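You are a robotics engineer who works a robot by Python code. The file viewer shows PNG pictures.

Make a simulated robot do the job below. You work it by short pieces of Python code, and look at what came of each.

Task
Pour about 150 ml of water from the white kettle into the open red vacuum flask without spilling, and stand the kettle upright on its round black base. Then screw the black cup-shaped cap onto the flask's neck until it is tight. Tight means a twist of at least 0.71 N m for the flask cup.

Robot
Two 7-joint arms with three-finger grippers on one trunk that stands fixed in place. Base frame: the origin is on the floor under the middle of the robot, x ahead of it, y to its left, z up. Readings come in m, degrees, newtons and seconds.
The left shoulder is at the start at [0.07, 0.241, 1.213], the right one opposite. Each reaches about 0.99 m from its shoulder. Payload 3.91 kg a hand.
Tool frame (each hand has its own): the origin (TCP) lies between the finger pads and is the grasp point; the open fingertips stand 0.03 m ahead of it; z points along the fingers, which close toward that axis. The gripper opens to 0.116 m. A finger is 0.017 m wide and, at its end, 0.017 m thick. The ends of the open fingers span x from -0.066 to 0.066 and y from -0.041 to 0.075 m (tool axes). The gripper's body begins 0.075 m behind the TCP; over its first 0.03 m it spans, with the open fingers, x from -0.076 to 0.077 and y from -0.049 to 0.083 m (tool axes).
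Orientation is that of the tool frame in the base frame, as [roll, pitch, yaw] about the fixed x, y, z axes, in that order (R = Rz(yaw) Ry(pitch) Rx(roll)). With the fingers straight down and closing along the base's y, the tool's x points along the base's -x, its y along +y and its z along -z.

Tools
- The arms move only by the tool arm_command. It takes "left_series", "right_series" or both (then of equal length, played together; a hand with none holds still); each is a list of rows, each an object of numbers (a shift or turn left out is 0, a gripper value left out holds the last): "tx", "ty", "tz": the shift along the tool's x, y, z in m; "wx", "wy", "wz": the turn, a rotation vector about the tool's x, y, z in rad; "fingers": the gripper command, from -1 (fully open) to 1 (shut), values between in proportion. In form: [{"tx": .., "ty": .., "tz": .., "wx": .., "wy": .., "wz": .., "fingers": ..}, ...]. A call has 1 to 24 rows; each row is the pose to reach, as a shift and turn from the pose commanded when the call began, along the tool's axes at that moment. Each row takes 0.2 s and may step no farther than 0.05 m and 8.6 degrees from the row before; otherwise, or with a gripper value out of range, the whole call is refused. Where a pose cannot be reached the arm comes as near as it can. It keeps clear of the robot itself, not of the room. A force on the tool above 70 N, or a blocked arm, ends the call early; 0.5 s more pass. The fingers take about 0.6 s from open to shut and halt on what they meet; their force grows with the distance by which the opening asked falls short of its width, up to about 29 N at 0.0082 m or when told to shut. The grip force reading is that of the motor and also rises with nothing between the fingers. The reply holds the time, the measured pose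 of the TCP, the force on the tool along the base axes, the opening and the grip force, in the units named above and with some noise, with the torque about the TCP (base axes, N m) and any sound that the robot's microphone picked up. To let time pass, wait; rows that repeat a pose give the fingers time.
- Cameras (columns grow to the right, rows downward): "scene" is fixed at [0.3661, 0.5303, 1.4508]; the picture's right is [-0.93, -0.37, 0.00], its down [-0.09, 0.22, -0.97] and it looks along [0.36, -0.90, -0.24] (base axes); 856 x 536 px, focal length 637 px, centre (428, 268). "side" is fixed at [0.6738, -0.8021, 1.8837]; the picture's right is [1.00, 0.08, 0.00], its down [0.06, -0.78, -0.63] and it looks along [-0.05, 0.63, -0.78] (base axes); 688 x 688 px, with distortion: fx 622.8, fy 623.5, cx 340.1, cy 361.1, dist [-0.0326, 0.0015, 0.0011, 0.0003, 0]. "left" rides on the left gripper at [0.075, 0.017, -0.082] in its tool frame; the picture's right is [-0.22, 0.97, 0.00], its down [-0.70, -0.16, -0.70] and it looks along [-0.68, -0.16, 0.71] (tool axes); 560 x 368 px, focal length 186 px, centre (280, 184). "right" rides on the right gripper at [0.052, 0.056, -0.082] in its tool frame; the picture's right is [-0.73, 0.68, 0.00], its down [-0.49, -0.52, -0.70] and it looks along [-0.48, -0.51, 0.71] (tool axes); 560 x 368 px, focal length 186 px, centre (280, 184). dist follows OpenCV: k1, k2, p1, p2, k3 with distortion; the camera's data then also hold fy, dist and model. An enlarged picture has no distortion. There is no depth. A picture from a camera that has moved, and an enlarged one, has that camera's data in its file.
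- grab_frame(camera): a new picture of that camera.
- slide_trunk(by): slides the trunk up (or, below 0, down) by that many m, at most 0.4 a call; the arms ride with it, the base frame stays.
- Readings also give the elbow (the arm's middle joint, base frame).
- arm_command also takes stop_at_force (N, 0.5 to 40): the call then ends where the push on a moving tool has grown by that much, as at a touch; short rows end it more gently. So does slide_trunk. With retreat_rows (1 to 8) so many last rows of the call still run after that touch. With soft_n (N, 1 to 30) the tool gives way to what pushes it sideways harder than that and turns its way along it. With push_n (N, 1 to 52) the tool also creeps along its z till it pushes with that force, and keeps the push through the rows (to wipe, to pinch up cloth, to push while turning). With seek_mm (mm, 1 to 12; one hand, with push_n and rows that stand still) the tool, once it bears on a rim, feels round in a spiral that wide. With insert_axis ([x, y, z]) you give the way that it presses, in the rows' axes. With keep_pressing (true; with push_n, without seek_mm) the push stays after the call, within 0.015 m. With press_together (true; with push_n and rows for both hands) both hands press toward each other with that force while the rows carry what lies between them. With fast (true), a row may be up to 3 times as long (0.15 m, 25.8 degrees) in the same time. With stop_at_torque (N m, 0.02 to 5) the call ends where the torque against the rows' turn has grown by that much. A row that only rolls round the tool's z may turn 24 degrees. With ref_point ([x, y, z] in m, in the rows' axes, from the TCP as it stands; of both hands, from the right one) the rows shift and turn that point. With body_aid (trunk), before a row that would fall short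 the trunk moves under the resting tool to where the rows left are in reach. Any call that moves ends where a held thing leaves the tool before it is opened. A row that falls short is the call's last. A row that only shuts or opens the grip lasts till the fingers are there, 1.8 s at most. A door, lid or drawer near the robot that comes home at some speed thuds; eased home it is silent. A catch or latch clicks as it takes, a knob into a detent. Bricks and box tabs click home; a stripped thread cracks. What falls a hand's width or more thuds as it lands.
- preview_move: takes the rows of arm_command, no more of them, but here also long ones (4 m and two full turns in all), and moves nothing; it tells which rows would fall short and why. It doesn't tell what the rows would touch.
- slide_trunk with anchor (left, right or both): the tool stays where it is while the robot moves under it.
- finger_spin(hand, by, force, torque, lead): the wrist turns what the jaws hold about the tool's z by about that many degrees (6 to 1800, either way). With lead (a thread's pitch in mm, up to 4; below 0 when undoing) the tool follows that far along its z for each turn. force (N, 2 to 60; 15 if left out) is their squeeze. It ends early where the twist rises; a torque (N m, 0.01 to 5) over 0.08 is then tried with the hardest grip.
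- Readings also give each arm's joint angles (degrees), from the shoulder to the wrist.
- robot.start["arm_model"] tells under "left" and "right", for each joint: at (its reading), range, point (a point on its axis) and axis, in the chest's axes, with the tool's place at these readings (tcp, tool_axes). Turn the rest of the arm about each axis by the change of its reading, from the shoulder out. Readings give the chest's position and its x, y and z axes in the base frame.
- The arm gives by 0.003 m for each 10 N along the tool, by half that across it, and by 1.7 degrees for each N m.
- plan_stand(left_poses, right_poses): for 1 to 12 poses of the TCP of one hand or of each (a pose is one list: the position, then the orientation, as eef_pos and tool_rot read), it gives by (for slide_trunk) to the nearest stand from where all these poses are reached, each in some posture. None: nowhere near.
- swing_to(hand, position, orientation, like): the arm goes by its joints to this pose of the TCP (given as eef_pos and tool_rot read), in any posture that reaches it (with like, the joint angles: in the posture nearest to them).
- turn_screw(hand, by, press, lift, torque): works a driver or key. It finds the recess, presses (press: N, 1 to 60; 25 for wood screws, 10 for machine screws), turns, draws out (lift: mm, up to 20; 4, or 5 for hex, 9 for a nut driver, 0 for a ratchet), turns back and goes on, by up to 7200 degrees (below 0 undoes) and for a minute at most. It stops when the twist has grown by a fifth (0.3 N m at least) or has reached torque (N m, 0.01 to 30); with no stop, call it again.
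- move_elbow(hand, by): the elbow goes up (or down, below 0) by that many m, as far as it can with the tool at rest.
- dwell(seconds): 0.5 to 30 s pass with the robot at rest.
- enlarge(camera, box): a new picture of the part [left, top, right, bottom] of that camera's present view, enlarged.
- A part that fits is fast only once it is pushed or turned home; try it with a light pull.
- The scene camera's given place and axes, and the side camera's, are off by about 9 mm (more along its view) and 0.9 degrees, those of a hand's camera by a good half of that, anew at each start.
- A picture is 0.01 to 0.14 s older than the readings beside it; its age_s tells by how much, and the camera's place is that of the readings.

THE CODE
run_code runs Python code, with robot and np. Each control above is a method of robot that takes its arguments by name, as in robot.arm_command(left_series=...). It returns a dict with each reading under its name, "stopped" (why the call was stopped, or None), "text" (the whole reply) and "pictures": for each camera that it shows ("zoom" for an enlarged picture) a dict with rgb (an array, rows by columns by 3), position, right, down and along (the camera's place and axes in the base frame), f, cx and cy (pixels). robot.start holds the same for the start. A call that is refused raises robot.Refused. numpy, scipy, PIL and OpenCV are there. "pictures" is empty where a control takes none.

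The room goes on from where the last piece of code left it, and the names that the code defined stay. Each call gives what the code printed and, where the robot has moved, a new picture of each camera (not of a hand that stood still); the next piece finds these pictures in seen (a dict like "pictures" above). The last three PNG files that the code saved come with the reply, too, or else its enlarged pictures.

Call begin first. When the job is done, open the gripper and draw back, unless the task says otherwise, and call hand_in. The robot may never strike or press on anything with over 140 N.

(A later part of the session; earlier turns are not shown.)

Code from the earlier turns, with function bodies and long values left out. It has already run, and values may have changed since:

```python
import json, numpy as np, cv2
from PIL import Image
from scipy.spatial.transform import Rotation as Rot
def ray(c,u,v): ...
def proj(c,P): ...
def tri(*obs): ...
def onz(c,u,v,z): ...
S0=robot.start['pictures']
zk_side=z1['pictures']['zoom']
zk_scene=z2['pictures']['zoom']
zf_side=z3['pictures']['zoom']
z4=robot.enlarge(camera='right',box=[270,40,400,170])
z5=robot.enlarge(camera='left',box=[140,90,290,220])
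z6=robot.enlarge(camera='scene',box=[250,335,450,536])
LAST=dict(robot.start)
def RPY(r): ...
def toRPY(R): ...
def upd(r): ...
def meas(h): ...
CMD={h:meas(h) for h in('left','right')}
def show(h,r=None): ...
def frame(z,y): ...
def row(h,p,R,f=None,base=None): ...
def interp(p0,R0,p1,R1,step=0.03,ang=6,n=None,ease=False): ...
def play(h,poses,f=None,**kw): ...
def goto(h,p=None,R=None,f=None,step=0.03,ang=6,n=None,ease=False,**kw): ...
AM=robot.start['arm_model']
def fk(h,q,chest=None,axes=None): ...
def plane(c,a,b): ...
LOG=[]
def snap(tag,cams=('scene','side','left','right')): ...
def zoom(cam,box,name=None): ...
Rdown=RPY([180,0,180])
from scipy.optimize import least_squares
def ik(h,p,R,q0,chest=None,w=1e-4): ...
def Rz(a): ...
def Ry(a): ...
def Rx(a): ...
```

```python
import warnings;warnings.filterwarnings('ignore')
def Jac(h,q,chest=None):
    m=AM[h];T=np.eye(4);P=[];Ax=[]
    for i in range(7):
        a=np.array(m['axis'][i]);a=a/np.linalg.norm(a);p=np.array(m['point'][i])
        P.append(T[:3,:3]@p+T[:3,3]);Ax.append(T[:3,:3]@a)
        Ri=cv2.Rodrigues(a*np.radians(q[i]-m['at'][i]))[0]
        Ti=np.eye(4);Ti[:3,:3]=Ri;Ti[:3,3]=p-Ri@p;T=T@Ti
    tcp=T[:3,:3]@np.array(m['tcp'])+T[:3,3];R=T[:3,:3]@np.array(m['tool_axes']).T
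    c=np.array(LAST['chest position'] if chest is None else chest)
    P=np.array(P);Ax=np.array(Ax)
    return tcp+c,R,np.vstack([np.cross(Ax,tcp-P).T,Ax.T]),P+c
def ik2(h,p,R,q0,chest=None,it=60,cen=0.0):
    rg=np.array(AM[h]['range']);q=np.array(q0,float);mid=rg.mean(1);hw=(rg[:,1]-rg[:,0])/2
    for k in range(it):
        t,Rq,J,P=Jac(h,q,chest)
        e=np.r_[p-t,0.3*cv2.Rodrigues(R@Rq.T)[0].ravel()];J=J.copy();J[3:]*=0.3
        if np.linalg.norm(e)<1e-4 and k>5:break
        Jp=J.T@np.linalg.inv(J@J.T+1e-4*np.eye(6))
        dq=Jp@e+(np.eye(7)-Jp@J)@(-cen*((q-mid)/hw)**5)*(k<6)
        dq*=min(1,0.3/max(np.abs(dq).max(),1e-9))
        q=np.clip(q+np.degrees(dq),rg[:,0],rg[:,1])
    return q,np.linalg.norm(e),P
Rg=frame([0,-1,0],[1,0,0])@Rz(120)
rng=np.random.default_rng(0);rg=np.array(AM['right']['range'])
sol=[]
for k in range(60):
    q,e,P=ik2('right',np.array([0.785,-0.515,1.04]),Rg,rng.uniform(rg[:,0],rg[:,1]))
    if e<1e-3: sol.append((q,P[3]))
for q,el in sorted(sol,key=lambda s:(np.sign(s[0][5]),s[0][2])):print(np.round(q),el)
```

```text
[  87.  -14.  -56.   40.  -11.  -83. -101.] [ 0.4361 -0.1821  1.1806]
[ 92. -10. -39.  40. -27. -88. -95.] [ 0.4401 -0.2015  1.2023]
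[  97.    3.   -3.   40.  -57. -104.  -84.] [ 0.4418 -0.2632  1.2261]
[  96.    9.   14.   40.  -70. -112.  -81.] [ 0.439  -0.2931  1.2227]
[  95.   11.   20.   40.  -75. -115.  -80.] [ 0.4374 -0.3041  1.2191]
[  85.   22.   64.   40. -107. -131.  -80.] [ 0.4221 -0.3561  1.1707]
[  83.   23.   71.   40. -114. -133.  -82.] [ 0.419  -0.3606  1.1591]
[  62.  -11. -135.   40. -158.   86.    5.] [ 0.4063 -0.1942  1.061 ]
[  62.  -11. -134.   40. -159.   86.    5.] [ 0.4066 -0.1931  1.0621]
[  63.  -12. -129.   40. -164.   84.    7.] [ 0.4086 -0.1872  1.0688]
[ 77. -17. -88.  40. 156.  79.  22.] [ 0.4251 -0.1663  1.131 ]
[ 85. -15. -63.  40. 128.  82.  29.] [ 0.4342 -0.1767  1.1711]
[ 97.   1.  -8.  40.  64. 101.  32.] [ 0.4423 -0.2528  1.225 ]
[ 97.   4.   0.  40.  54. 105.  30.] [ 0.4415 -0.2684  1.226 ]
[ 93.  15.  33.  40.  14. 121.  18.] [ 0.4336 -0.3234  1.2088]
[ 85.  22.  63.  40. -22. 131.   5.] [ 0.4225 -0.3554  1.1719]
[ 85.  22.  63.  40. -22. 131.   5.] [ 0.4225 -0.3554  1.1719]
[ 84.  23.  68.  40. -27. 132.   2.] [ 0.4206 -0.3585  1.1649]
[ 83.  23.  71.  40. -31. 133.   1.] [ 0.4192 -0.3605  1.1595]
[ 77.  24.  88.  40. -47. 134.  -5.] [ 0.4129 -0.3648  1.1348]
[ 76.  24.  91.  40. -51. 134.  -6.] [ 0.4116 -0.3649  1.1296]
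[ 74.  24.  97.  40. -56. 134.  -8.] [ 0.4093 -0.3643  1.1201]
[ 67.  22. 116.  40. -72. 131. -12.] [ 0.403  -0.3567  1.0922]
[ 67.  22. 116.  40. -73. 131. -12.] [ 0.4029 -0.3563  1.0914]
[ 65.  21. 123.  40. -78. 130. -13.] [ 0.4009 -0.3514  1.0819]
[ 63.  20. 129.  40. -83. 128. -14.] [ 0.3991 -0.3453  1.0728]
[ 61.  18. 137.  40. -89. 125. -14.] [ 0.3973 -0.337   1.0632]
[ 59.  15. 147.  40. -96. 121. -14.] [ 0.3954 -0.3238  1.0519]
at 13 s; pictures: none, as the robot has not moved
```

```python
Hc=np.array([0.787,-0.517,1.04]);lip0=np.array([0.589,-0.518,1.103])
mouth=np.array([0.763,-0.093,1.168])
def kpose(lip,yaw,tilt):
    # yaw: kettle turned from start about z; tilt: spout down
    Rk=Rz(yaw)@Ry(-tilt)
    return np.array(lip)+Rk@(Hc-lip0),Rk@Rg
def follow(h,path,q,every=4,chest=None,cen=0.05):
    qp=np.array(q,float)
    for i,(p,R) in enumerate(path):
        q,e,P=ik2(h,p,R,qp,chest,cen=cen);dq=np.abs(q-qp).max();qp=q
        if i%every==every-1 or e>1e-3 or i==len(path)-1:print(i,p,np.round(q),round(e,4),'el',P[3],'wr',P[5],'dq',round(dq))
    return q
for yaw in (90,135,170):
    print('yaw',yaw)
    path=interp(Hc,Rg,Hc+[0,0,0.1],Rg,n=4)
    path+=interp(*path[-1],[0.72,-0.33,1.16],Rz(45)@Rg,n=8)
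    path+=interp(*path[-1],[0.6,-0.2,1.2],Rz(90)@Rg,n=8)
    path+=interp(*path[-1],*kpose(mouth+[0,0,0.03]+Rz(yaw)@[0.06,0,0],yaw,0),n=12)
    path+=[kpose(mouth+[0,0,0.02],yaw,t) for t in np.linspace(5,80,16)]
    follow('right',path,[97,4,0,40,54,105,30])
```

```text
yaw 90
3 [ 0.787 -0.517  1.14 ] [108.   4.  -0.  48.  54. 105.  26.] 0.0 el [ 0.4312 -0.2691  1.301 ] wr [ 0.787  -0.292   1.1401] dq 3
7 [ 0.7535 -0.4235  1.15  ] [128.   2.   6.  86.  42.  96.  49.] 0.0 el [ 0.3826 -0.2509  1.4159] wr [ 0.6674 -0.2156  1.1501] dq 7
11 [ 0.72 -0.33  1.16] [139.   2.  11. 108.  25.  93.  62.] 0.0 el [ 0.3381 -0.2488  1.472 ] wr [ 0.5609 -0.1709  1.16  ] dq 5
15 [ 0.66  -0.265  1.18 ] [150.   7.  14. 129.   4.  91.  70.] 0.0 el [ 0.2821 -0.2812  1.5171] wr [ 0.4521 -0.1789  1.18  ] dq 6
19 [ 0.6 -0.2  1.2] [158.  17.  14. 142. -18.  87.  72.] 0.0 el [ 0.2304 -0.3442  1.5337] wr [ 0.375 -0.2    1.2  ] dq 5
23 [ 0.654  -0.0783  1.1783] [143.   9.  32. 127.  -7.  92.  61.] 0.0 el [ 0.3138 -0.2812  1.4924] wr [ 0.429  -0.0783  1.1784] dq 4
27 [0.708  0.0433 1.1567] [129.  -1.  43. 107.  -1.  93.  51.] 0.0 el [ 0.3718 -0.2135  1.43  ] wr [0.483  0.0434 1.1567] dq 6
31 [0.762 0.165 1.135] [114. -12.  51.  80.   1.  89.  40.] 0.0 el [ 0.4054 -0.1411  1.3401] wr [0.537  0.165  1.1351] dq 8
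35 [0.762  0.1146 1.1965] [115.   1.  59.  89.  -5.  91.  51.] 0.0 el [ 0.413  -0.2198  1.3573] wr [0.537  0.1146 1.1966] dq 3
39 [0.762  0.0992 1.267 ] [115.   7.  70.  91.  -5.  90.  60.] 0.0 el [ 0.4123 -0.2599  1.3597] wr [0.537  0.0992 1.2671] dq 2
43 [0.762  0.0606 1.328 ] [114.  15.  78.  94.  -5.  90.  70.] 0.0 el [ 0.4077 -0.3075  1.357 ] wr [0.537  0.0605 1.328 ] dq 3
47 [0.762  0.0034 1.3721] [112.  24.  86.  98.  -4.  88.  82.] 0.0 el [ 0.398  -0.3612  1.3443] wr [0.537  0.0034 1.3721] dq 3
yaw 135
3 [ 0.787 -0.517  1.14 ] [108.   4.  -0.  48.  54. 105.  26.] 0.0 el [ 0.4312 -0.2691  1.301 ] wr [ 0.787  -0.292   1.1401] dq 3
7 [ 0.7535 -0.4235  1.15  ] [128.   2.   6.  86.  42.  96.  49.] 0.0 el [ 0.3826 -0.2509  1.4159] wr [ 0.6674 -0.2156  1.1501] dq 7
11 [ 0.72 -0.33  1.16] [139.   2.  11. 108.  25.  93.  62.] 0.0 el [ 0.3381 -0.2488  1.472 ] wr [ 0.5609 -0.1709  1.16  ] dq 5
15 [ 0.66  -0.265  1.18 ] [150.   7.  14. 129.   4.  91.  70.] 0.0 el [ 0.2821 -0.2812  1.5171] wr [ 0.4521 -0.1789  1.18  ] dq 6
19 [ 0.6 -0.2  1.2] [158.  17.  14. 142. -18.  87.  72.] 0.0 el [ 0.2304 -0.3442  1.5337] wr [ 0.375 -0.2    1.2  ] dq 5
23 [ 0.5933 -0.1038  1.1783] [149.  20.  23. 141. -28.  86.  68.] 0.0 el [ 0.2751 -0.3559  1.5028] wr [ 0.376  -0.162   1.1784] dq 2
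27 [ 0.5866 -0.0075  1.1567] [139.  20.  32. 136. -37.  80.  67.] 0.0 el [ 0.3236 -0.3548  1.4621] wr [ 0.3917 -0.12    1.1567] dq 3
31 [0.5799 0.0887 1.135 ] [128.  18.  40. 127. -44.  69.  70.] 0.0 el [ 0.3675 -0.3359  1.4173] wr [ 0.4207 -0.0704  1.135 ] dq 3
35 [0.6155 0.0531 1.1965] [130.  31.  46. 125. -39.  51.  91.] 0.0 el [ 0.3382 -0.414   1.4068] wr [ 0.4564 -0.106   1.1965] dq 3
39 [0.6264 0.0422 1.267 ] [130.  39.  55. 123. -24.  38. 103.] 0.0 el [ 0.3158 -0.4531  1.3977] wr [ 0.4673 -0.1169  1.267 ] dq 4
43 [0.6537 0.0149 1.328 ] [129.  44.  63. 118.  -7.  25. 111.] 0.0 el [ 0.3019 -0.4804  1.3815] wr [ 0.4946 -0.1442  1.328 ] dq 4
47 [ 0.6941 -0.0255  1.3721] [128.  47.  67. 109.  12.  13. 116.] 0.0 el [ 0.295  -0.4935  1.3715] wr [ 0.535  -0.1846  1.3721] dq 5
yaw 170
3 [ 0.787 -0.517  1.14 ] [108.   4.  -0.  48.  54. 105.  26.] 0.0 el [ 0.4312 -0.2691  1.301 ] wr [ 0.787  -0.292   1.1401] dq 3
7 [ 0.7535 -0.4235  1.15  ] [128.   2.   6.  86.  42.  96.  49.] 0.0 el [ 0.3826 -0.2509  1.4159] wr [ 0.6674 -0.2156  1.1501] dq 7
11 [ 0.72 -0.33  1.16] [139.   2.  11. 108.  25.  93.  62.] 0.0 el [ 0.3381 -0.2488  1.472 ] wr [ 0.5609 -0.1709  1.16  ] dq 5
15 [ 0.66  -0.265  1.18 ] [150.   7.  14. 129.   4.  91.  70.] 0.0 el [ 0.2821 -0.2812  1.5171] wr [ 0.4521 -0.1789  1.18  ] dq 6
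19 [ 0.6 -0.2  1.2] [158.  17.  14. 142. -18.  87.  72.] 0.0 el [ 0.2304 -0.3442  1.5337] wr [ 0.375 -0.2    1.2  ] dq 5
21 [ 0.5848 -0.1749  1.1892] [158.  25.  10. 144. -35.  81.  74.] 0.0019 el [ 0.2276 -0.3922  1.5156] wr [ 0.367  -0.2269  1.1896] dq 8
22 [ 0.5772 -0.1623  1.1837] [157.  29.   9. 144. -43.  77.  76.] 0.0019 el [ 0.2259 -0.4161  1.5035] wr [ 0.3669 -0.2395  1.1841] dq 8
23 [ 0.5696 -0.1497  1.1783] [157.  33.   8. 144. -51.  72.  79.] 0.0 el [ 0.2243 -0.4383  1.4899] wr [ 0.3685 -0.2507  1.1783] dq 8
27 [ 0.5392 -0.0995  1.1567] [150.  45.  10. 137. -86.  53. 101.] 0.0 el [ 0.2305 -0.4996  1.4294] wr [ 0.4048 -0.2799  1.1567] dq 10
31 [ 0.5087 -0.0492  1.135 ] [ 139.   39.   16.  125. -123.   62.  126.] 0.0 el [ 0.2841 -0.4703  1.4157] wr [ 0.4697 -0.2708  1.135 ] dq 8
35 [ 0.5584 -0.0579  1.1965] [ 147.   27.   10.  118. -123.   76.  151.] 0.0 el [ 0.2773 -0.4024  1.4782] wr [ 0.5193 -0.2795  1.1965] dq 6
39 [ 0.5736 -0.0606  1.267 ] [ 156.    9.   -1.  114. -120.   96.  172.] 0.0001 el [ 0.2498 -0.298   1.5347] wr [ 0.5345 -0.2822  1.267 ] dq 9
42 [ 0.6002 -0.0653  1.3141] [ 150.  -23.  -25.  107. -123.  145.  172.] 0.01 el [ 0.2689 -0.1103  1.4991] wr [ 0.5606 -0.2931  1.3132] dq 13
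43 [ 0.6116 -0.0673  1.328 ] [ 147.  -23.  -31.  105. -126.  154.  172.] 0.0471 el [ 0.283  -0.1129  1.49  ] wr [ 0.5683 -0.3215  1.3223] dq 9
44 [ 0.6242 -0.0695  1.3408] [ 143.  -23.  -36.  102. -130.  164.  172.] 0.0753 el [ 0.2984 -0.1154  1.4787] wr [ 0.5756 -0.3476  1.3293] dq 10
45 [ 0.6378 -0.0719  1.3525] [ 141.  -23.  -40.   99. -130.  164.  172.] 0.0916 el [ 0.309  -0.1169  1.47  ] wr [ 0.5861 -0.3604  1.3397] dq 4
46 [ 0.6524 -0.0745  1.3629] [ 138.  -23.  -44.   95. -131.  164.  172.] 0.117 el [ 0.3206 -0.1184  1.4594] wr [ 0.6004 -0.3692  1.3505] dq 4
47 [ 0.6679 -0.0772  1.3721] [ 135.  -23.  -47.   90. -133.  164.  172.] 0.1464 el [ 0.3325 -0.1196  1.4474] wr [ 0.6197 -0.3711  1.3619] dq 5
at 13 s; pictures: none, as the robot has not moved
```

```python
Rpre=Rx(90)@Rg
path=interp(*CMD['right'],[0.64,-0.47,1.29],Rpre,n=20,ease=True)
print(robot.preview_move(right_series=[row('right',*path[-1]),row('right',[0.74,-0.46,1.28],Rg)])['text'])
r=play('right',path);show('right');snap('b')
r=goto('right',[0.74,-0.46,1.28],Rg,ease=True);show('right');snap('c')
Image.fromarray(LOG[-2]['right']['rgb']).save('b_right.png')
```

```text
every row is in reach
Traceback (most recent call last):
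  File "code8", line 5, in <module>
    r=play('right',path);show('right');snap('b')
  File "code3", line 34, in play
    r=upd(robot.arm_command(**{h+'_series':rows},**kw))
          ~~~~~~~~~~~~~~~~~^^^^^^^^^^^^^^^^^^^^^^^^^^^
Refused: row 6 steps farther than a row can; nothing moved
at 13 s; pictures: scene, side
```

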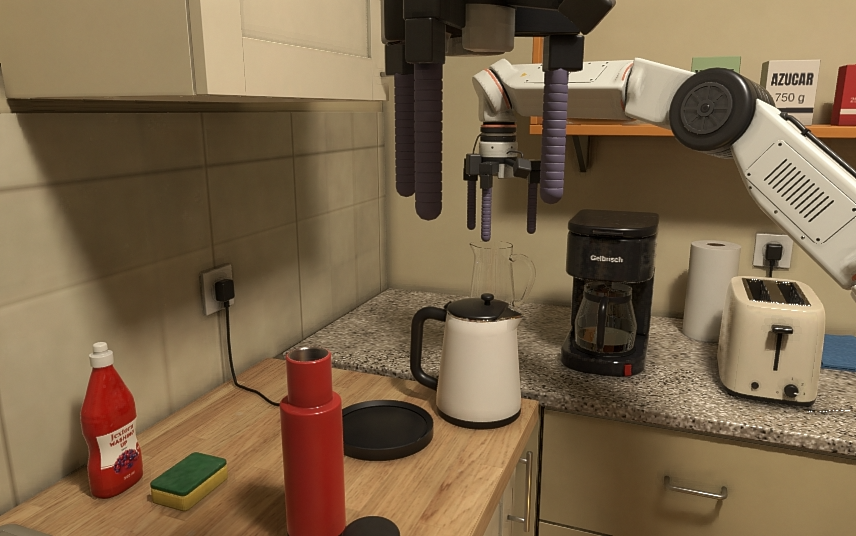

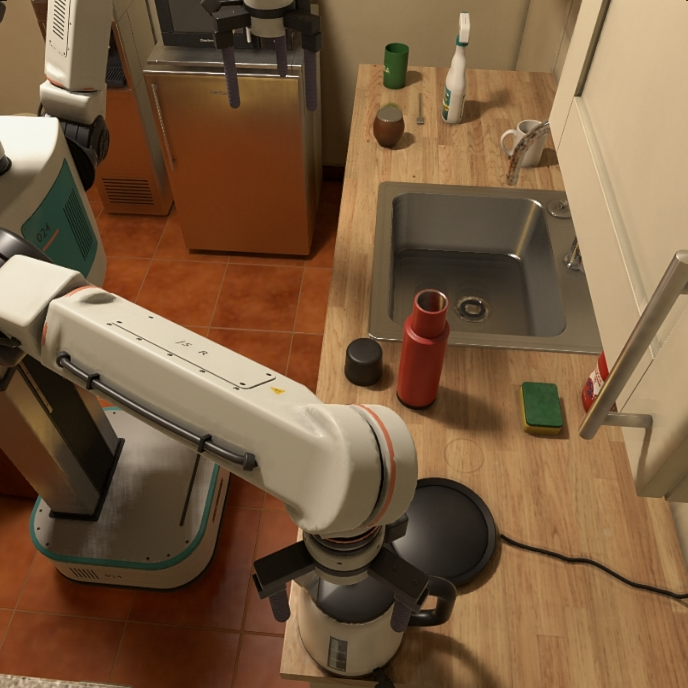

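```python
r=goto('right',[0.64,-0.47,1.29],Rpre,ang=7.5);show('right');snap('b')
r=goto('right',[0.74,-0.46,1.28],Rg,ease=True);show('right');snap('c')
Image.fromarray(LOG[-2]['right']['rgb']).save('b_right.png')
```

```text
right t 17.3 p [0.6393, -0.47, 1.2909] rot [179.9, 0.2, -29.5] F [0.1, 0.6, -0.6] M [-0.03, 0.02, 0.02] w 0.116 gf 0.2 q [152.9, 27.9, 7.4, 63.3, 116.5, 109.3, -11.8] el [0.249, -0.411, 1.4915] stop None
right t 23.1 p [0.7399, -0.4584, 1.2807] rot [89.8, -30.3, 0.2] F [0.5, -0.2, -0.5] M [0.01, 0.01, -0.01] w 0.116 gf 0.1 q [129.3, -11.5, -16.0, 67.6, 77.9, 95.9, 26.7] el [0.3728, -0.1777, 1.4206] stop None
at 23 s; pictures: scene, right, side, b_right.png
```

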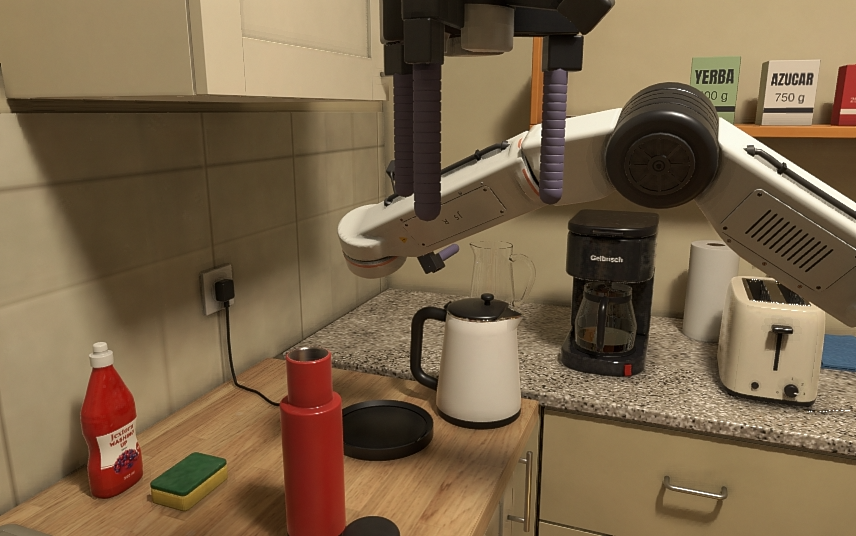

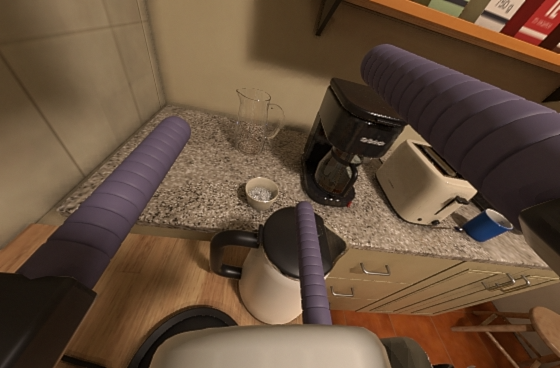

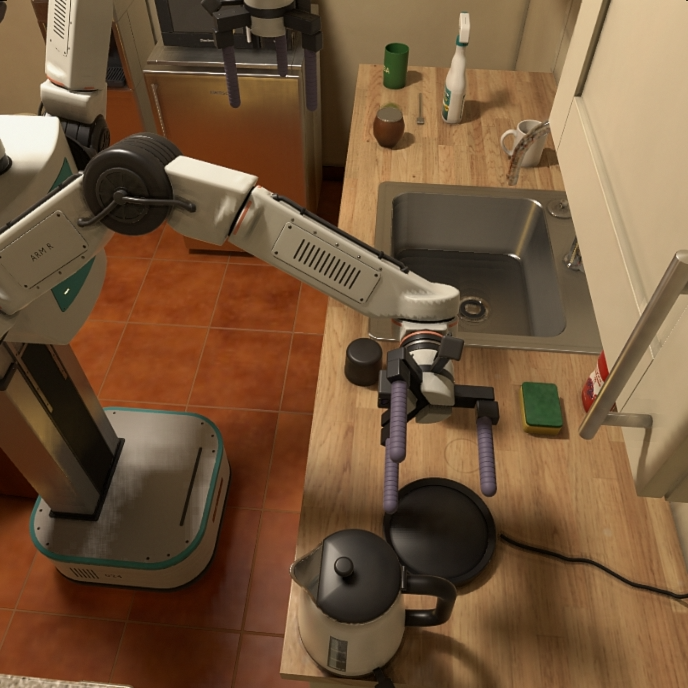

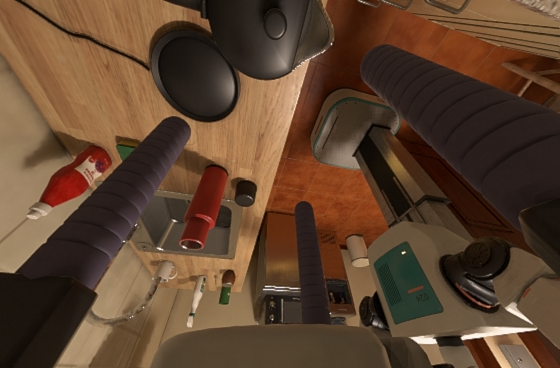

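```python
def tips(pose,w=0.116,zt=0.0215):
    p,R=pose;r=w/2+0.0085
    return np.array([p+R@np.array([r*np.cos(a),r*np.sin(a),zt]) for a in np.radians([90,210,330])])
def mark(c,P,name,rad=None,col=(0,255,0),lines=False,img=None):
    im=np.ascontiguousarray(c['rgb'].copy() if img is None else img)
    uv=proj(c,P);P=np.atleast_2d(P)
    for (u,v),X in zip(uv,P):
        if not np.isfinite(u+v) or abs(u)>5000 or abs(v)>5000: continue
        cv2.circle(im,(int(round(u*8)),int(round(v*8))),8,col,-1,cv2.LINE_AA,3)
        if rad:cv2.circle(im,(int(round(u*8)),int(round(v*8))),int(8*rad*c['f']/((X-c['position'])@c['along'])),col,1,cv2.LINE_AA,3)
    if name:Image.fromarray(im).save(name+'.png')
    return im
c1=zoom('side',[370,390,510,530]);mark(c1,tips(meas('right')),'c1',0.0085)
c2=zoom('side',[210,10,330,130]);mark(c2,tips(meas('left')),'c2',0.0085)
c3=zoom('right',[190,180,370,330],'c3')
print(proj(c1,tips(meas('right'))),proj(c2,tips(meas('left'))),proj(seen['scene'],tips(meas('left'))),proj(seen['right'],tips(meas('right'))))
```

```text
[[138.6614 323.7932]
 [105.4328 576.0662]
 [579.4291 489.7555]] [[423.6331 405.3579]
 [585.6664 597.4674]
 [160.7835 578.6181]] [[436.1113 203.7674]
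 [412.7496 183.4679]
 [558.7757 189.7098]] [[367.3784  84.1091]
 [300.3432 214.3507]
 [178.543  141.2528]]
at 23 s; pictures: c1.png, c2.png, c3.png
```

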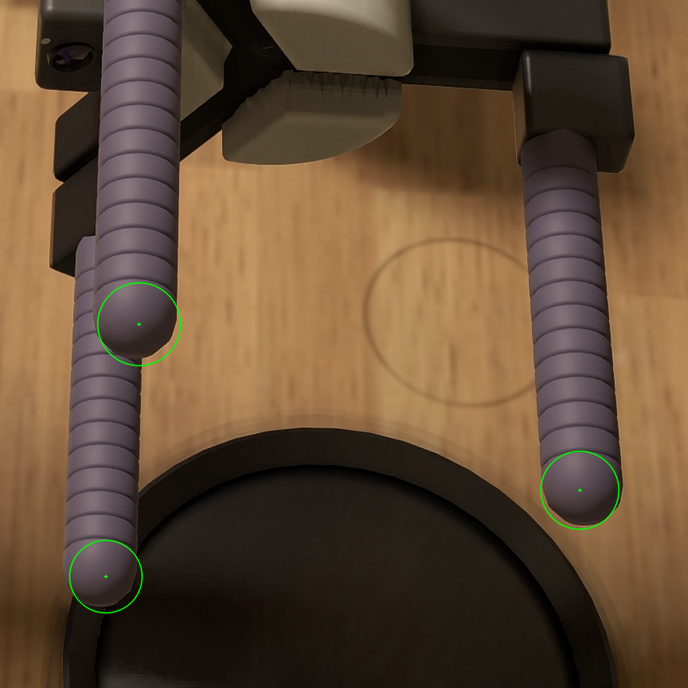

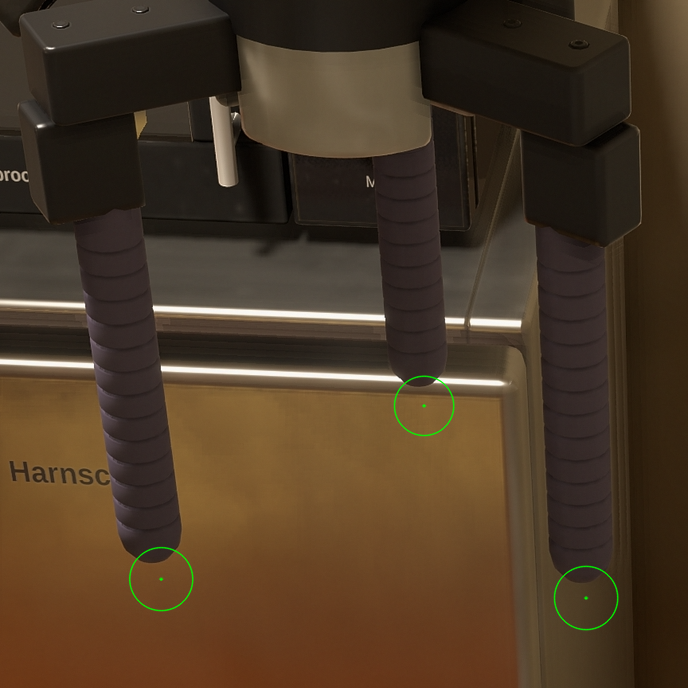

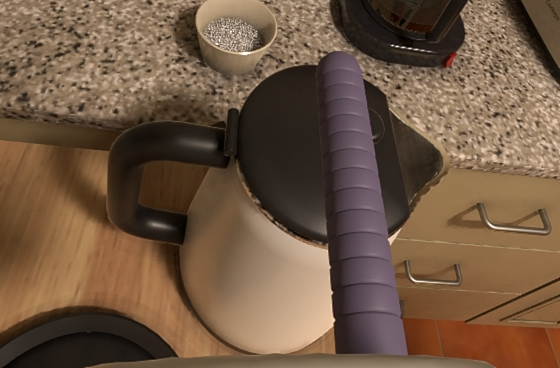

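```python
def montage(items,name,half=16,sc=6,cols=5):
    tiles=[]
    for i,it in enumerate(items):
        c,u,v=it[:3];rad=it[3] if len(it)>3 else 0;hf=it[4] if len(it)>4 else half
        s=half*sc/hf;N=2*half*sc
        M=np.array([[s,0,N/2-s*(u-.5)-.5],[0,s,N/2-s*(v-.5)-.5]])
        t=cv2.warpAffine(c['rgb'],M,(N,N),flags=cv2.INTER_CUBIC)
        t=(255*(t/255.)**0.7).astype(np.uint8)
        cv2.circle(t,(N//2,N//2),1,(0,255,0),-1)
        if rad:cv2.circle(t,(N//2,N//2),int(round(rad*s)),(0,255,0),1,cv2.LINE_AA)
        cv2.putText(t,f'{i} x{s:.1f}',(2,12),0,0.45,(255,255,0),1);cv2.rectangle(t,(0,0),(N-1,N-1),(255,255,255),1)
        tiles.append(t)
    while len(tiles)%cols:tiles.append(np.zeros_like(tiles[0]))
    Image.fromarray(np.vstack([np.hstack(tiles[i:i+cols]) for i in range(0,len(tiles),cols)])).save(name+'.png')
L={d['tag']:d for d in LOG}
TO=[] # cam name, pic, 3D point, u, v
def addtip(cam,c,pose,k,u,v): TO.append([cam,c,tips(pose)[k],u,v])
st=L['start']
addtip('side',st['side'],st['pose']['right'],2,241,453)
addtip('side',st['side'],st['pose']['right'],1,113,442)
addtip('scene',st['scene'],st['pose']['left'],0,428,207)
addtip('scene',st['scene'],st['pose']['left'],1,405,186)
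addtip('scene',st['scene'],st['pose']['left'],2,551,192)
addtip('scene',st['scene'],st['pose']['right'],0,571,144)
addtip('scene',st['scene'],st['pose']['right'],2,619,142)
a=L['a']
addtip('scene',a['scene'],a['pose']['right'],0,486,236)
addtip('scene',a['scene'],a['pose']['right'],1,471,225.5)
addtip('scene',a['scene'],a['pose']['right'],2,532,229)
addtip('side',a['side'],a['pose']['right'],1,399,622)
addtip('side',a['side'],a['pose']['right'],2,281,612)
addtip('scene',L['c']['scene'],L['c']['pose']['right'],1,454,249.5)
for t in TO:
    print(t[0],t[3:],proj(t[1],t[2]))
montage([(t[1],t[3],t[4],0.0085*t[1]['f']/((t[2]-t[1]['position'])@t[1]['along'])) for t in TO],'m')
print(tips(st['pose']['right']))
```

```text
side [241, 453] [[119.4164 445.27  ]]
side [113, 442] [[245.9599 454.8616]]
scene [428, 207] [[438.1751 203.2969]]
scene [405, 186] [[414.3838 183.3395]]
scene [551, 192] [[560.3956 189.5632]]
scene [571, 144] [[576.4469 142.9483]]
scene [619, 142] [[623.7149 140.671 ]]
scene [486, 236] [[490.708 235.094]]
scene [471, 225.5] [[476.0644 223.6992]]
scene [532, 229] [[536.217  227.7148]]
side [399, 622] [[399.5869 623.5558]]
side [281, 612] [[284.6738 613.7544]]
scene [454, 249.5] [[458.7716 246.9414]]
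[[ 0.5106 -0.4281  1.4036]
 [ 0.568  -0.5279  1.4033]
 [ 0.4528 -0.5277  1.4035]]
at 23 s; pictures: m.png
```

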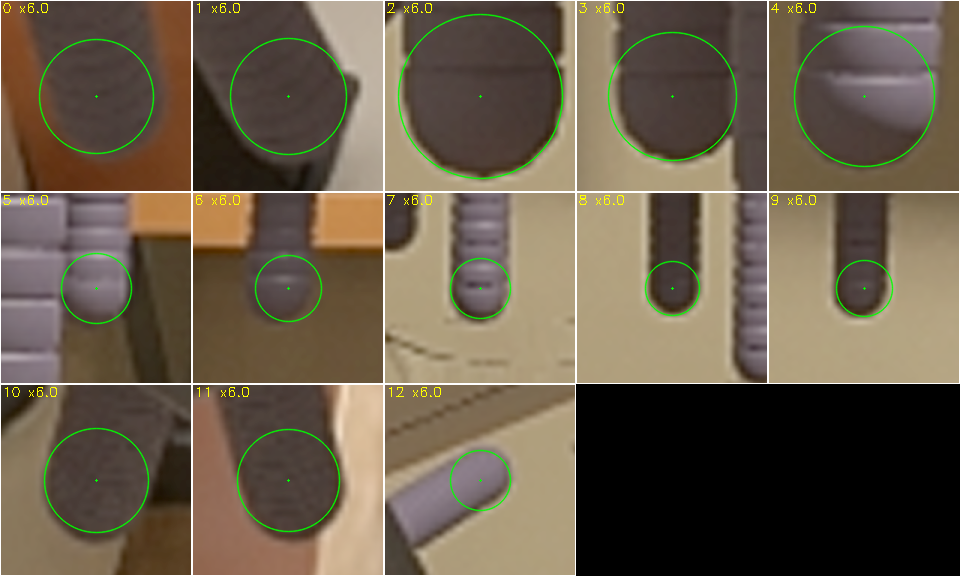

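```python
vals=[(243,454),(114.3,444),(428.3,207),(405.3,186.2),(551.6,192.5),(571.2,144.3),(618.3,142.7),(486,236.4),(471.4,225.5),(531.5,229.3),(399.2,623.5),(281.7,613.5),(454,249.2)]
for t,v in zip(TO,vals):t[3],t[4]=v
TO[0][2]=tips(st['pose']['right'])[1];TO[1][2]=tips(st['pose']['right'])[2]
for k,uv in enumerate([(136,317),(100.5,570),(580.5,486)]):addtip('side',c1,L['c']['pose']['right'],k,*uv)
for k,uv in enumerate([(417,356),(581,551),(150.5,531)]):addtip('side',c2,L['c']['pose']['left'],k,*uv)
n0=len(TO)
for k,uv in enumerate([(382,66),(304,209),(176,131)]):addtip('right',L['c']['right'],L['c']['pose']['right'],k,*uv)
for k,uv in enumerate([(377,144),(253,216),(178,85)]):addtip('left',L['c']['left'],L['c']['pose']['left'],k,*uv)
print([proj(t[1],t[2]) for t in TO[n0:]])
Z4=z4['pictures']['zoom'];Z5=z5['pictures']['zoom'];Z6=z6['pictures']['zoom']
FO={'knob':[['side',zk_side,241,268],['scene',zk_scene,483,85],['right',Z4,245,237],['right',L['a']['right'],323,40],['right',L['b']['right'],274,22]],
'mouth':[['side',zf_side,478,133],['scene',Z6,318,53],['left',Z5,316,303],['right',L['b']['right'],191,245]],
'corner':[['side',zk_side,33,619],['scene',zk_scene,644,412],['right',Z4,100,141]],
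'spout':[['side',zk_side,65,283],['scene',zk_scene,601,142],['right',Z4,181,159],['right',L['b']['right'],333,45],['right',c3,449,166]],
'cap':[['side',zf_side,190,347],['left',Z5,355,95],['right',L['b']['right'],244,199]],
}
montage([(t[1],t[3],t[4],0.0085*t[1]['f']/((t[2]-t[1]['position'])@t[1]['along']),32) for t in TO[n0:]],'m1',cols=6)
items=[]
for k,obs in FO.items():
    for o in obs:items.append((o[1],o[2],o[3],0,int(np.clip(o[1]['f']*0.04,16,90))))
montage(items,'m2')
```

```text
[array([[367.3784,  84.1091]]), array([[300.3432, 214.3507]]), array([[178.543 , 141.2528]]), array([[380.5479, 140.2377]]), array([[257.1734, 214.6638]]), array([[186.6379,  80.9193]])]
at 23 s; pictures: m1.png, m2.png
```

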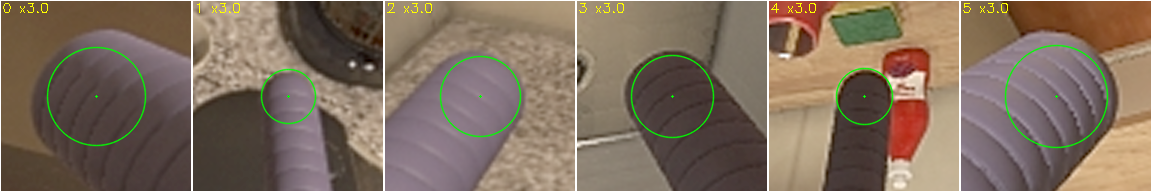

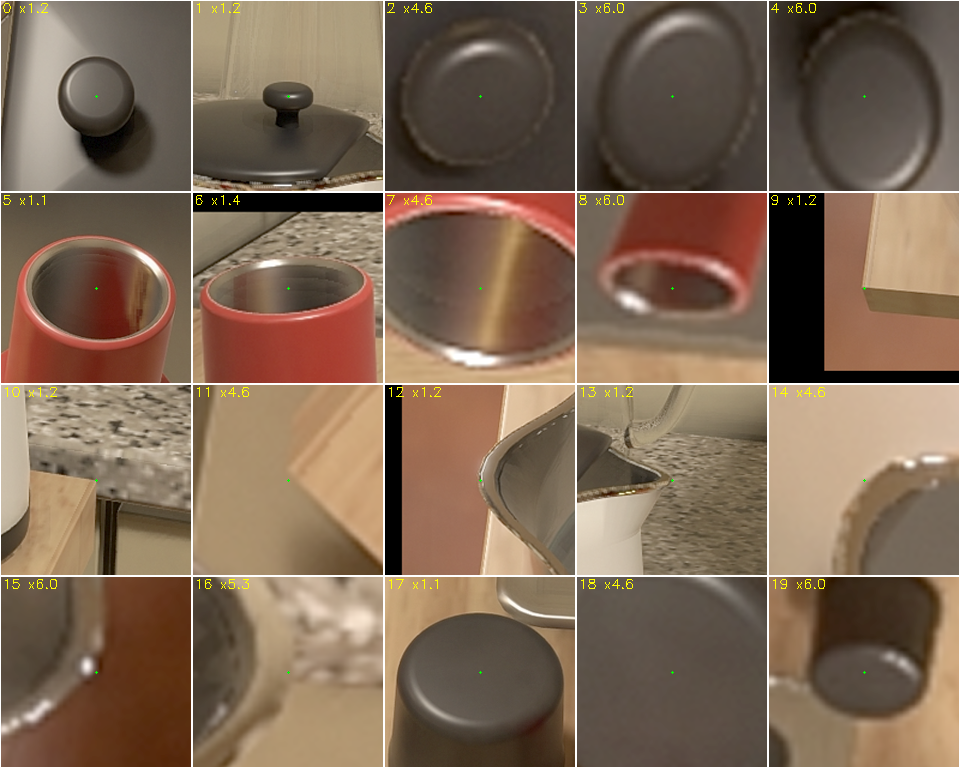

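```python
for t,v in zip(TO[n0:],[(382.5,65),(303.7,209.3),(175.3,130.5),(376.3,143.5),(252.5,216.3),(178,84)]):t[3],t[4]=v
fix={'knob':[(241,268),(480,85),(244.3,236),(323.8,40.3),(275.3,23)],'mouth':[(478,134.5),(317,52),(317,302),(191.7,244.2)],'corner':[(33,619),(644,412),(100,138.3)],'spout':[(65,283),(599,142),(181.5,160.5),(333.3,44.5),(449,165)],'cap':[(190,346),(355,95),(244.5,199.5)]}
for k in FO:
    for o,v in zip(FO[k],fix[k]):o[2],o[3]=v
CAL={k:np.zeros(6) for k in('scene','side','left','right')}
def cc(name,c,cal=None):
    x=(cal or CAL)[name];R=np.stack([c['right'],c['down'],c['along']],1)
    d=dict(c);d['position']=np.array(c['position'])+R@x[:3];R=R@cv2.Rodrigues(x[3:].copy())[0]
    d['right'],d['down'],d['along']=R.T;return d
def bundle(verbose=True):
    global CAL,PT
    names=list(CAL);fk_=list(FO)
    x0=np.r_[np.concatenate([CAL[n] for n in names]),np.concatenate([tri(*[(cc(o[0],o[1]),o[2],o[3]) for o in FO[k]])[0] for k in fk_])]
    def res(x,pr=False):
        cal={n:x[6*i:6*i+6] for i,n in enumerate(names)};out=[]
        for n in names:
            s=1 if n in('scene','side') else .6
            out+=list(cal[n][:3]/(np.array([.006,.006,.01])*s))+list(cal[n][3:]/(np.radians(.6)*s))
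        def one(n,c,P,u,v,tag,s0):
            c=cc(n,c,cal);dist=(P-c['position'])@c['along']
            e=(proj(c,P)[0]-[u,v])/c['f']*dist
            if pr:print(tag,n,np.round(e*1000,1),end='; ')
            return list(e/np.hypot(s0,0.6*dist/min(c['f'],1200)))
        for n,c,P,u,v in TO:out+=one(n,c,P,u,v,'tip',0.0008)
        for j,k in enumerate(fk_):
            for n,c,u,v in FO[k]:out+=one(n,c,x[24+3*j:27+3*j],u,v,k,0.001)
        return np.array(out)
    s=least_squares(res,x0,loss='soft_l1',f_scale=2,x_scale=0.001)
    CAL={n:s.x[6*i:6*i+6] for i,n in enumerate(names)};PT={k:s.x[24+3*j:27+3*j] for j,k in enumerate(fk_)}
    if verbose:
        res(s.x,True);print()
        for n in names:print(n,CAL[n][:3]*1000,np.degrees(CAL[n][3:]))
        print(PT)
bundle()
```

```text
tip side [-0.4 -0.2]; tip side [-0.6 -0.3]; tip scene [ 0.  -0.1]; tip scene [0.8 0.1]; tip scene [-0.3  0. ]; tip scene [-0.7  0.6]; tip scene [-0.3 -0.7]; tip scene [-0.1  0.3]; tip scene [ 0.4 -0.7]; tip scene [ 0.1 -0.5]; tip side [-0.6  0.9]; tip side [0.3 0.7]; tip scene [ 0.1 -1.3]; tip side [0.1 0.1]; tip side [ 0.2 -0.1]; tip side [ 0.5 -0.2]; tip side [ 0.1 -0.1]; tip side [0.  0.2]; tip side [-0.3  0.1]; tip right [-1.5  1.2]; tip right [-0.3  1.1]; tip right [0.3 0.3]; tip left [-0.4 -0.3]; tip left [0.3 0.8]; tip left [ 0.1 -0.3]; knob side [ 1.4 -0. ]; knob scene [0.3 0.2]; knob right [0.6 0.5]; knob right [-0.5 -0.9]; knob right [ 0.9 -0.3]; mouth side [-0.4  0.4]; mouth scene [-0.3 -0.1]; mouth left [-0.  -0.3]; mouth right [-0.9  0.9]; corner side [-0.5 -0.7]; corner scene [0.  0.7]; corner right [-0.2  1.4]; spout side [ 0.5 -3.8]; spout scene [-0.1  0.7]; spout right [ 0.7 -1.8]; spout right [ 1.2 -3.6]; spout right [-0.4 -1.8]; cap side [-0.2  1. ]; cap left [0.3 0.2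]; cap right [0.1 3.6]; 
scene [ 4.9671 -1.7549 -1.4887] [0.0462 0.1534 0.1119]
side [ 0.6665 -2.988  11.2788] [-0.5599  0.0502 -0.146 ]
left [ 2.8391 -2.0314  1.2411] [-0.0065  0.327   0.0566]
right [-3.0431  4.2872  6.9525] [-0.0849  0.3613 -0.062 ]
{'knob': array([ 0.6586, -0.5196,  1.1306]), 'mouth': array([ 0.7626, -0.0969,  1.1636]), 'corner': array([ 0.5735, -0.5999,  0.9087]), 'spout': array([ 0.5897, -0.5179,  1.1049]), 'cap': array([ 0.66  , -0.0482,  0.9702])}
at 23 s; pictures: none, as the robot has not moved
```

```python
def onpl(c,u,v,p0,n):
    o,d=ray(c,u,v);n=np.array(n,float);return o+d*((np.array(p0)-o)@n)/(d@n)
Ks=cc('scene',zk_scene);Kd=cc('side',zk_side)
print('top bar',[onz(Kd,u,v,1.088) for u,v in[(450,327),(500,328),(550,335)]])
print('bottom bar',[onz(Kd,u,v,0.972) for u,v in[(445,437),(500,436)]])
for nm,uv in dict(o1=(243,190),i1=(280,190),o2=(239,290),i2=(275,290),topo=(300,115),topi=(300,154),topi2=(345,162),topo2=(345,123),corner_i=(286,161),boti=(322,343),boto=(318,380),bot_ci=(282,322),body1=(346,200),body2=(331,310)).items():
    print(nm,onpl(Ks,*uv,[0,-0.519,0],[0,1,0]))
def circ(c,r,R=np.eye(3),n=48):
    a=np.linspace(0,2*np.pi,n,endpoint=False);return np.array(c)+(R@np.stack([r*np.cos(a),r*np.sin(a),0*a])).T
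def fitcirc(obs,x0,fixz=None):
    # obs: list of (cam,[(u,v)..]); horizontal circle
    def res(x):
        z=x[2] if fixz is None else fixz
        return [np.hypot(*(onz(c,u,v,z)[:2]-x[:2]))-x[3] for c,uv in obs for u,v in uv]
    s=least_squares(res,x0);return s.x,np.round(s.fun*1000,1)
print('bottom',fitcirc([(Ks,[(324,452),(350,480),(400,497),(460,502),(520,496),(570,477),(587,455)]),(Kd,[(92,470),(112,545),(170,606),(260,633),(330,622),(410,557)]),(cc('right',Z4),[(222,61),(180,75),(152,112),(260,69),(285,94)])],[0.67,-0.518,0.91,0.078]))
print('base rim',fitcirc([(cc('scene',Z6),[(520,173),(450,182),(600,186),(650,240),(620,275),(560,298),(490,304),(420,293)]),(Kd,[(374,140),(395,50),(430,12),(385,205),(600,325),(670,298)]),(cc('left',Z5),[(102,201),(140,166),(200,177),(243,230),(215,264),(150,256)])],[0.8,-0.37,0.93,0.085]))
print('mouth',fitcirc([(cc('side',zf_side),[(412,131),(474,87),(546,138),(483,181),(432,99),(526,104),(527,169),(430,166)]),(cc('scene',Z6),[(263,55),(320,33),(372,49),(316,71)])],[0.763,-0.097,1.164,0.022]))
```

```text
top bar [array([ 0.7388, -0.5205,  1.088 ]), array([ 0.7581, -0.5193,  1.088 ]), array([ 0.7774, -0.5204,  1.088 ])]
bottom bar [array([ 0.7469, -0.5278,  0.972 ]), array([ 0.7705, -0.5254,  0.972 ])]
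o1 [ 0.8041 -0.519   1.05  ]
i1 [ 0.7802 -0.519   1.0531]
o2 [ 0.8072 -0.519   0.9856]
i2 [ 0.7837 -0.519   0.9891]
topo [ 0.7675 -0.519   1.1011]
topi [ 0.7675 -0.519   1.0771]
topi2 [ 0.7393 -0.519   1.0755]
topo2 [ 0.7394 -0.519   1.0994]
corner_i [ 0.7764 -0.519   1.0716]
boti [ 0.7534 -0.519   0.9596]
boto [ 0.756  -0.519   0.9351]
bot_ci [ 0.7792 -0.519   0.9691]
body1 [ 0.7386 -0.519   1.0522]
body2 [ 0.7477 -0.519   0.9817]
bottom (array([ 0.6704, -0.5198,  0.9124,  0.0798]), array([-0.6,  2.3,  1.2, -1.1, -1.4, -0.3, -0.9,  0.3,  1.7,  0.7, -0.8, -0.6, -0.4, -0.4,  1.5, -0.4, -0.5, -0.4]))
base rim (array([ 0.7986, -0.372 ,  0.9308,  0.0892]), array([ 1.2,  1.3, -0.2, -0.4, -2.3, -2.9, -2.7, -0.2, -3.6, -1.2, -0.4, -1.5,  1.2,  2. ,  1.2,  4.1,  8.6,  2.3, -4.3, -2.3]))
mouth (array([ 0.7627, -0.0964,  1.1639,  0.0242]), array([-0.2,  0.2,  1. , -0.7, -0.6,  0.7, -0.1,  0.5, -0.6, -0.7,  1.2, -0.5]))
at 23 s; pictures: none, as the robot has not moved
```

```python
def fw(w): return float(np.clip(1-w/0.058,-1,1))
r=goto('right',[0.783,-0.468,1.235],Rg,f=fw(0.063),n=8,ease=True);show('right')
d=snap('d')
pts=fk('right',LAST['right_joint angles'])[0]
zl=zoom('left',[110,90,290,290]);mark(cc('left',zl),pts[3:],'zl',0.06)
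zs=zoom('side',[340,260,540,520]);mark(cc('side',zs),pts[3:],'zs',0.06)
```

```text
right t 25.3 p [0.7843, -0.4668, 1.2367] rot [89.8, -30.2, 0.1] F [-0.2, 0.1, -0.4] M [0.04, 0.01, 0.0] w 0.0627 gf 0.1 q [118.1, -8.6, -17.2, 53.2, 77.3, 98.1, 22.9] el [0.41, -0.1976, 1.3585] stop None
at 25 s; pictures: scene, right, side, zl.png, zs.png
```

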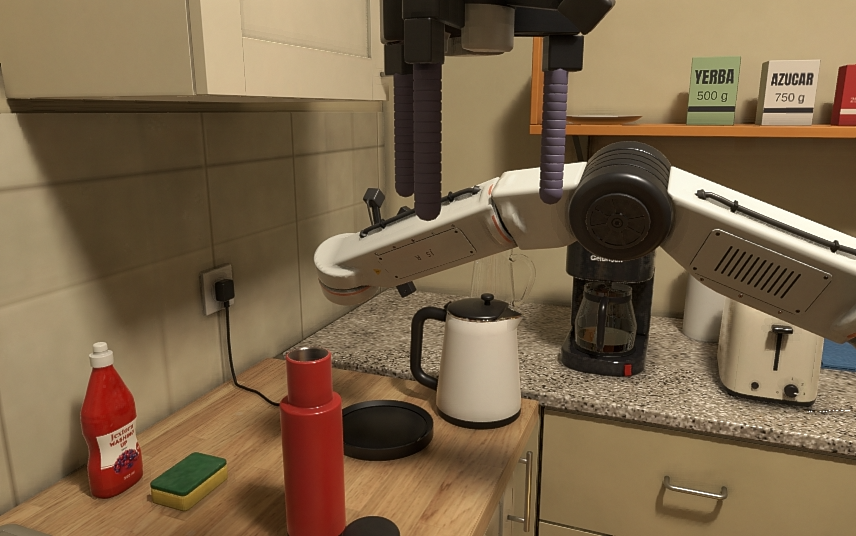

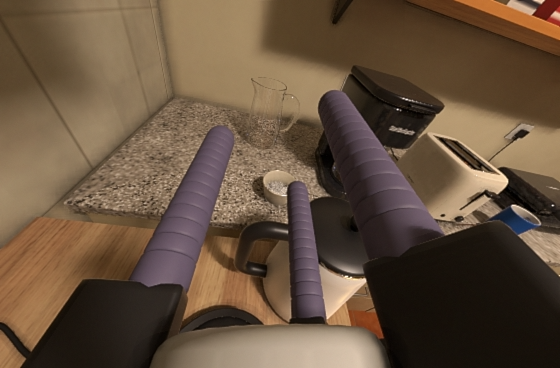

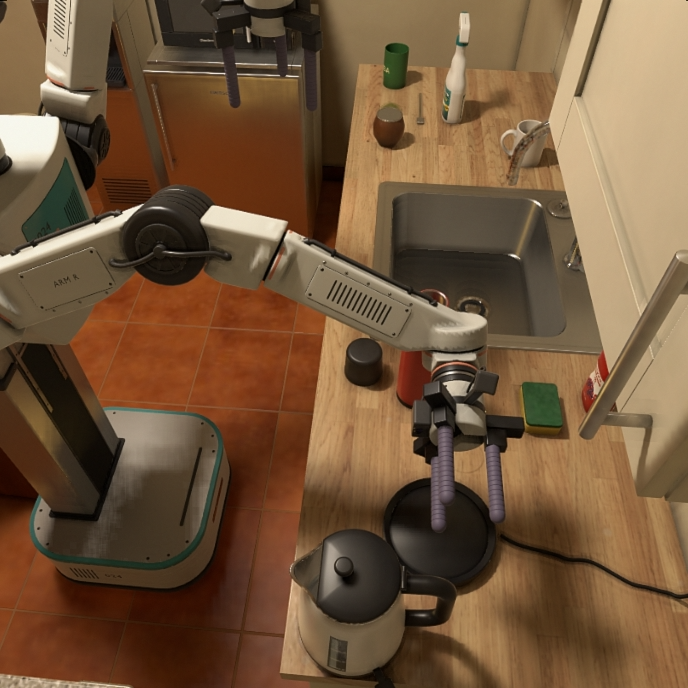

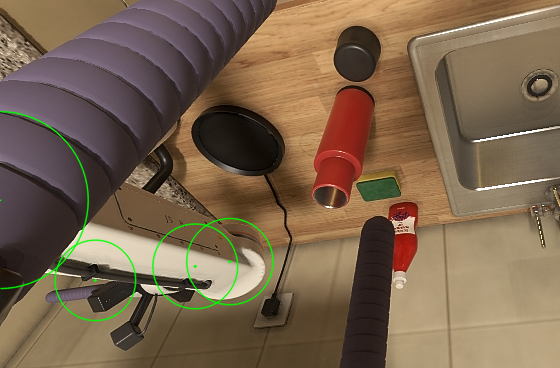

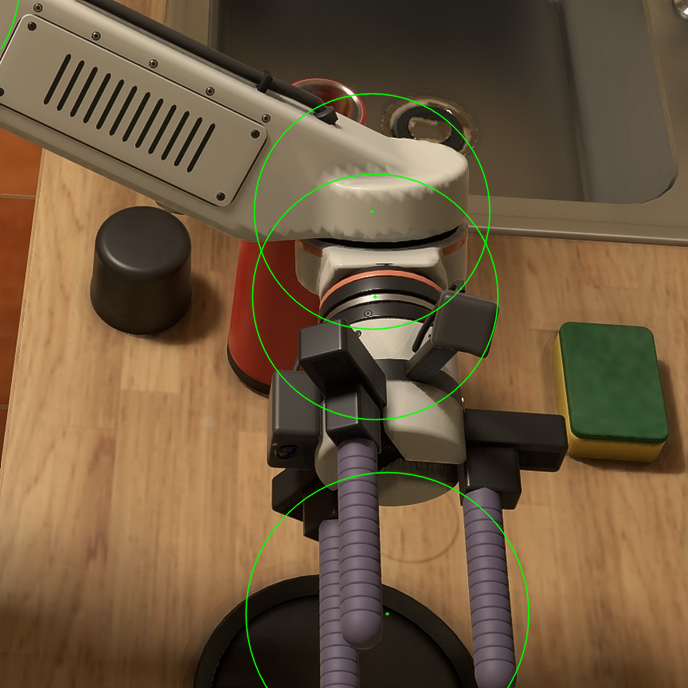

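```python
r=goto('right',[0.782,-0.468,1.10],Rg,n=10,ease=True);show('right')
r=goto('right',[0.782,-0.468,1.025],Rg,n=8,stop_at_force=6);show('right')
d=snap('e')
zr=zoom('right',[180,80,420,300],'zr')
zs=zoom('side',[380,520,520,660],'zs')
```

```text
right t 27.8 p [0.7814, -0.468, 1.1004] rot [89.8, -30.2, 0.2] F [-0.3, -0.1, 0.6] M [0.0, 0.03, 0.0] w 0.0627 gf 0.0 q [105.7, -8.0, -17.3, 50.4, 77.0, 98.7, 32.4] el [0.4324, -0.2006, 1.2855] stop None
right t 31.9 p [0.7833, -0.4689, 1.0276] rot [89.8, -30.2, 0.2] F [-0.6, 0.9, -0.6] M [0.01, -0.02, 0.02] w 0.0627 gf 0.0 q [96.3, -6.6, -16.9, 42.7, 75.8, 100.7, 33.7] el [0.4391, -0.2078, 1.2236] stop None
at 32 s; pictures: scene, right, side, zr.png, zs.png
```

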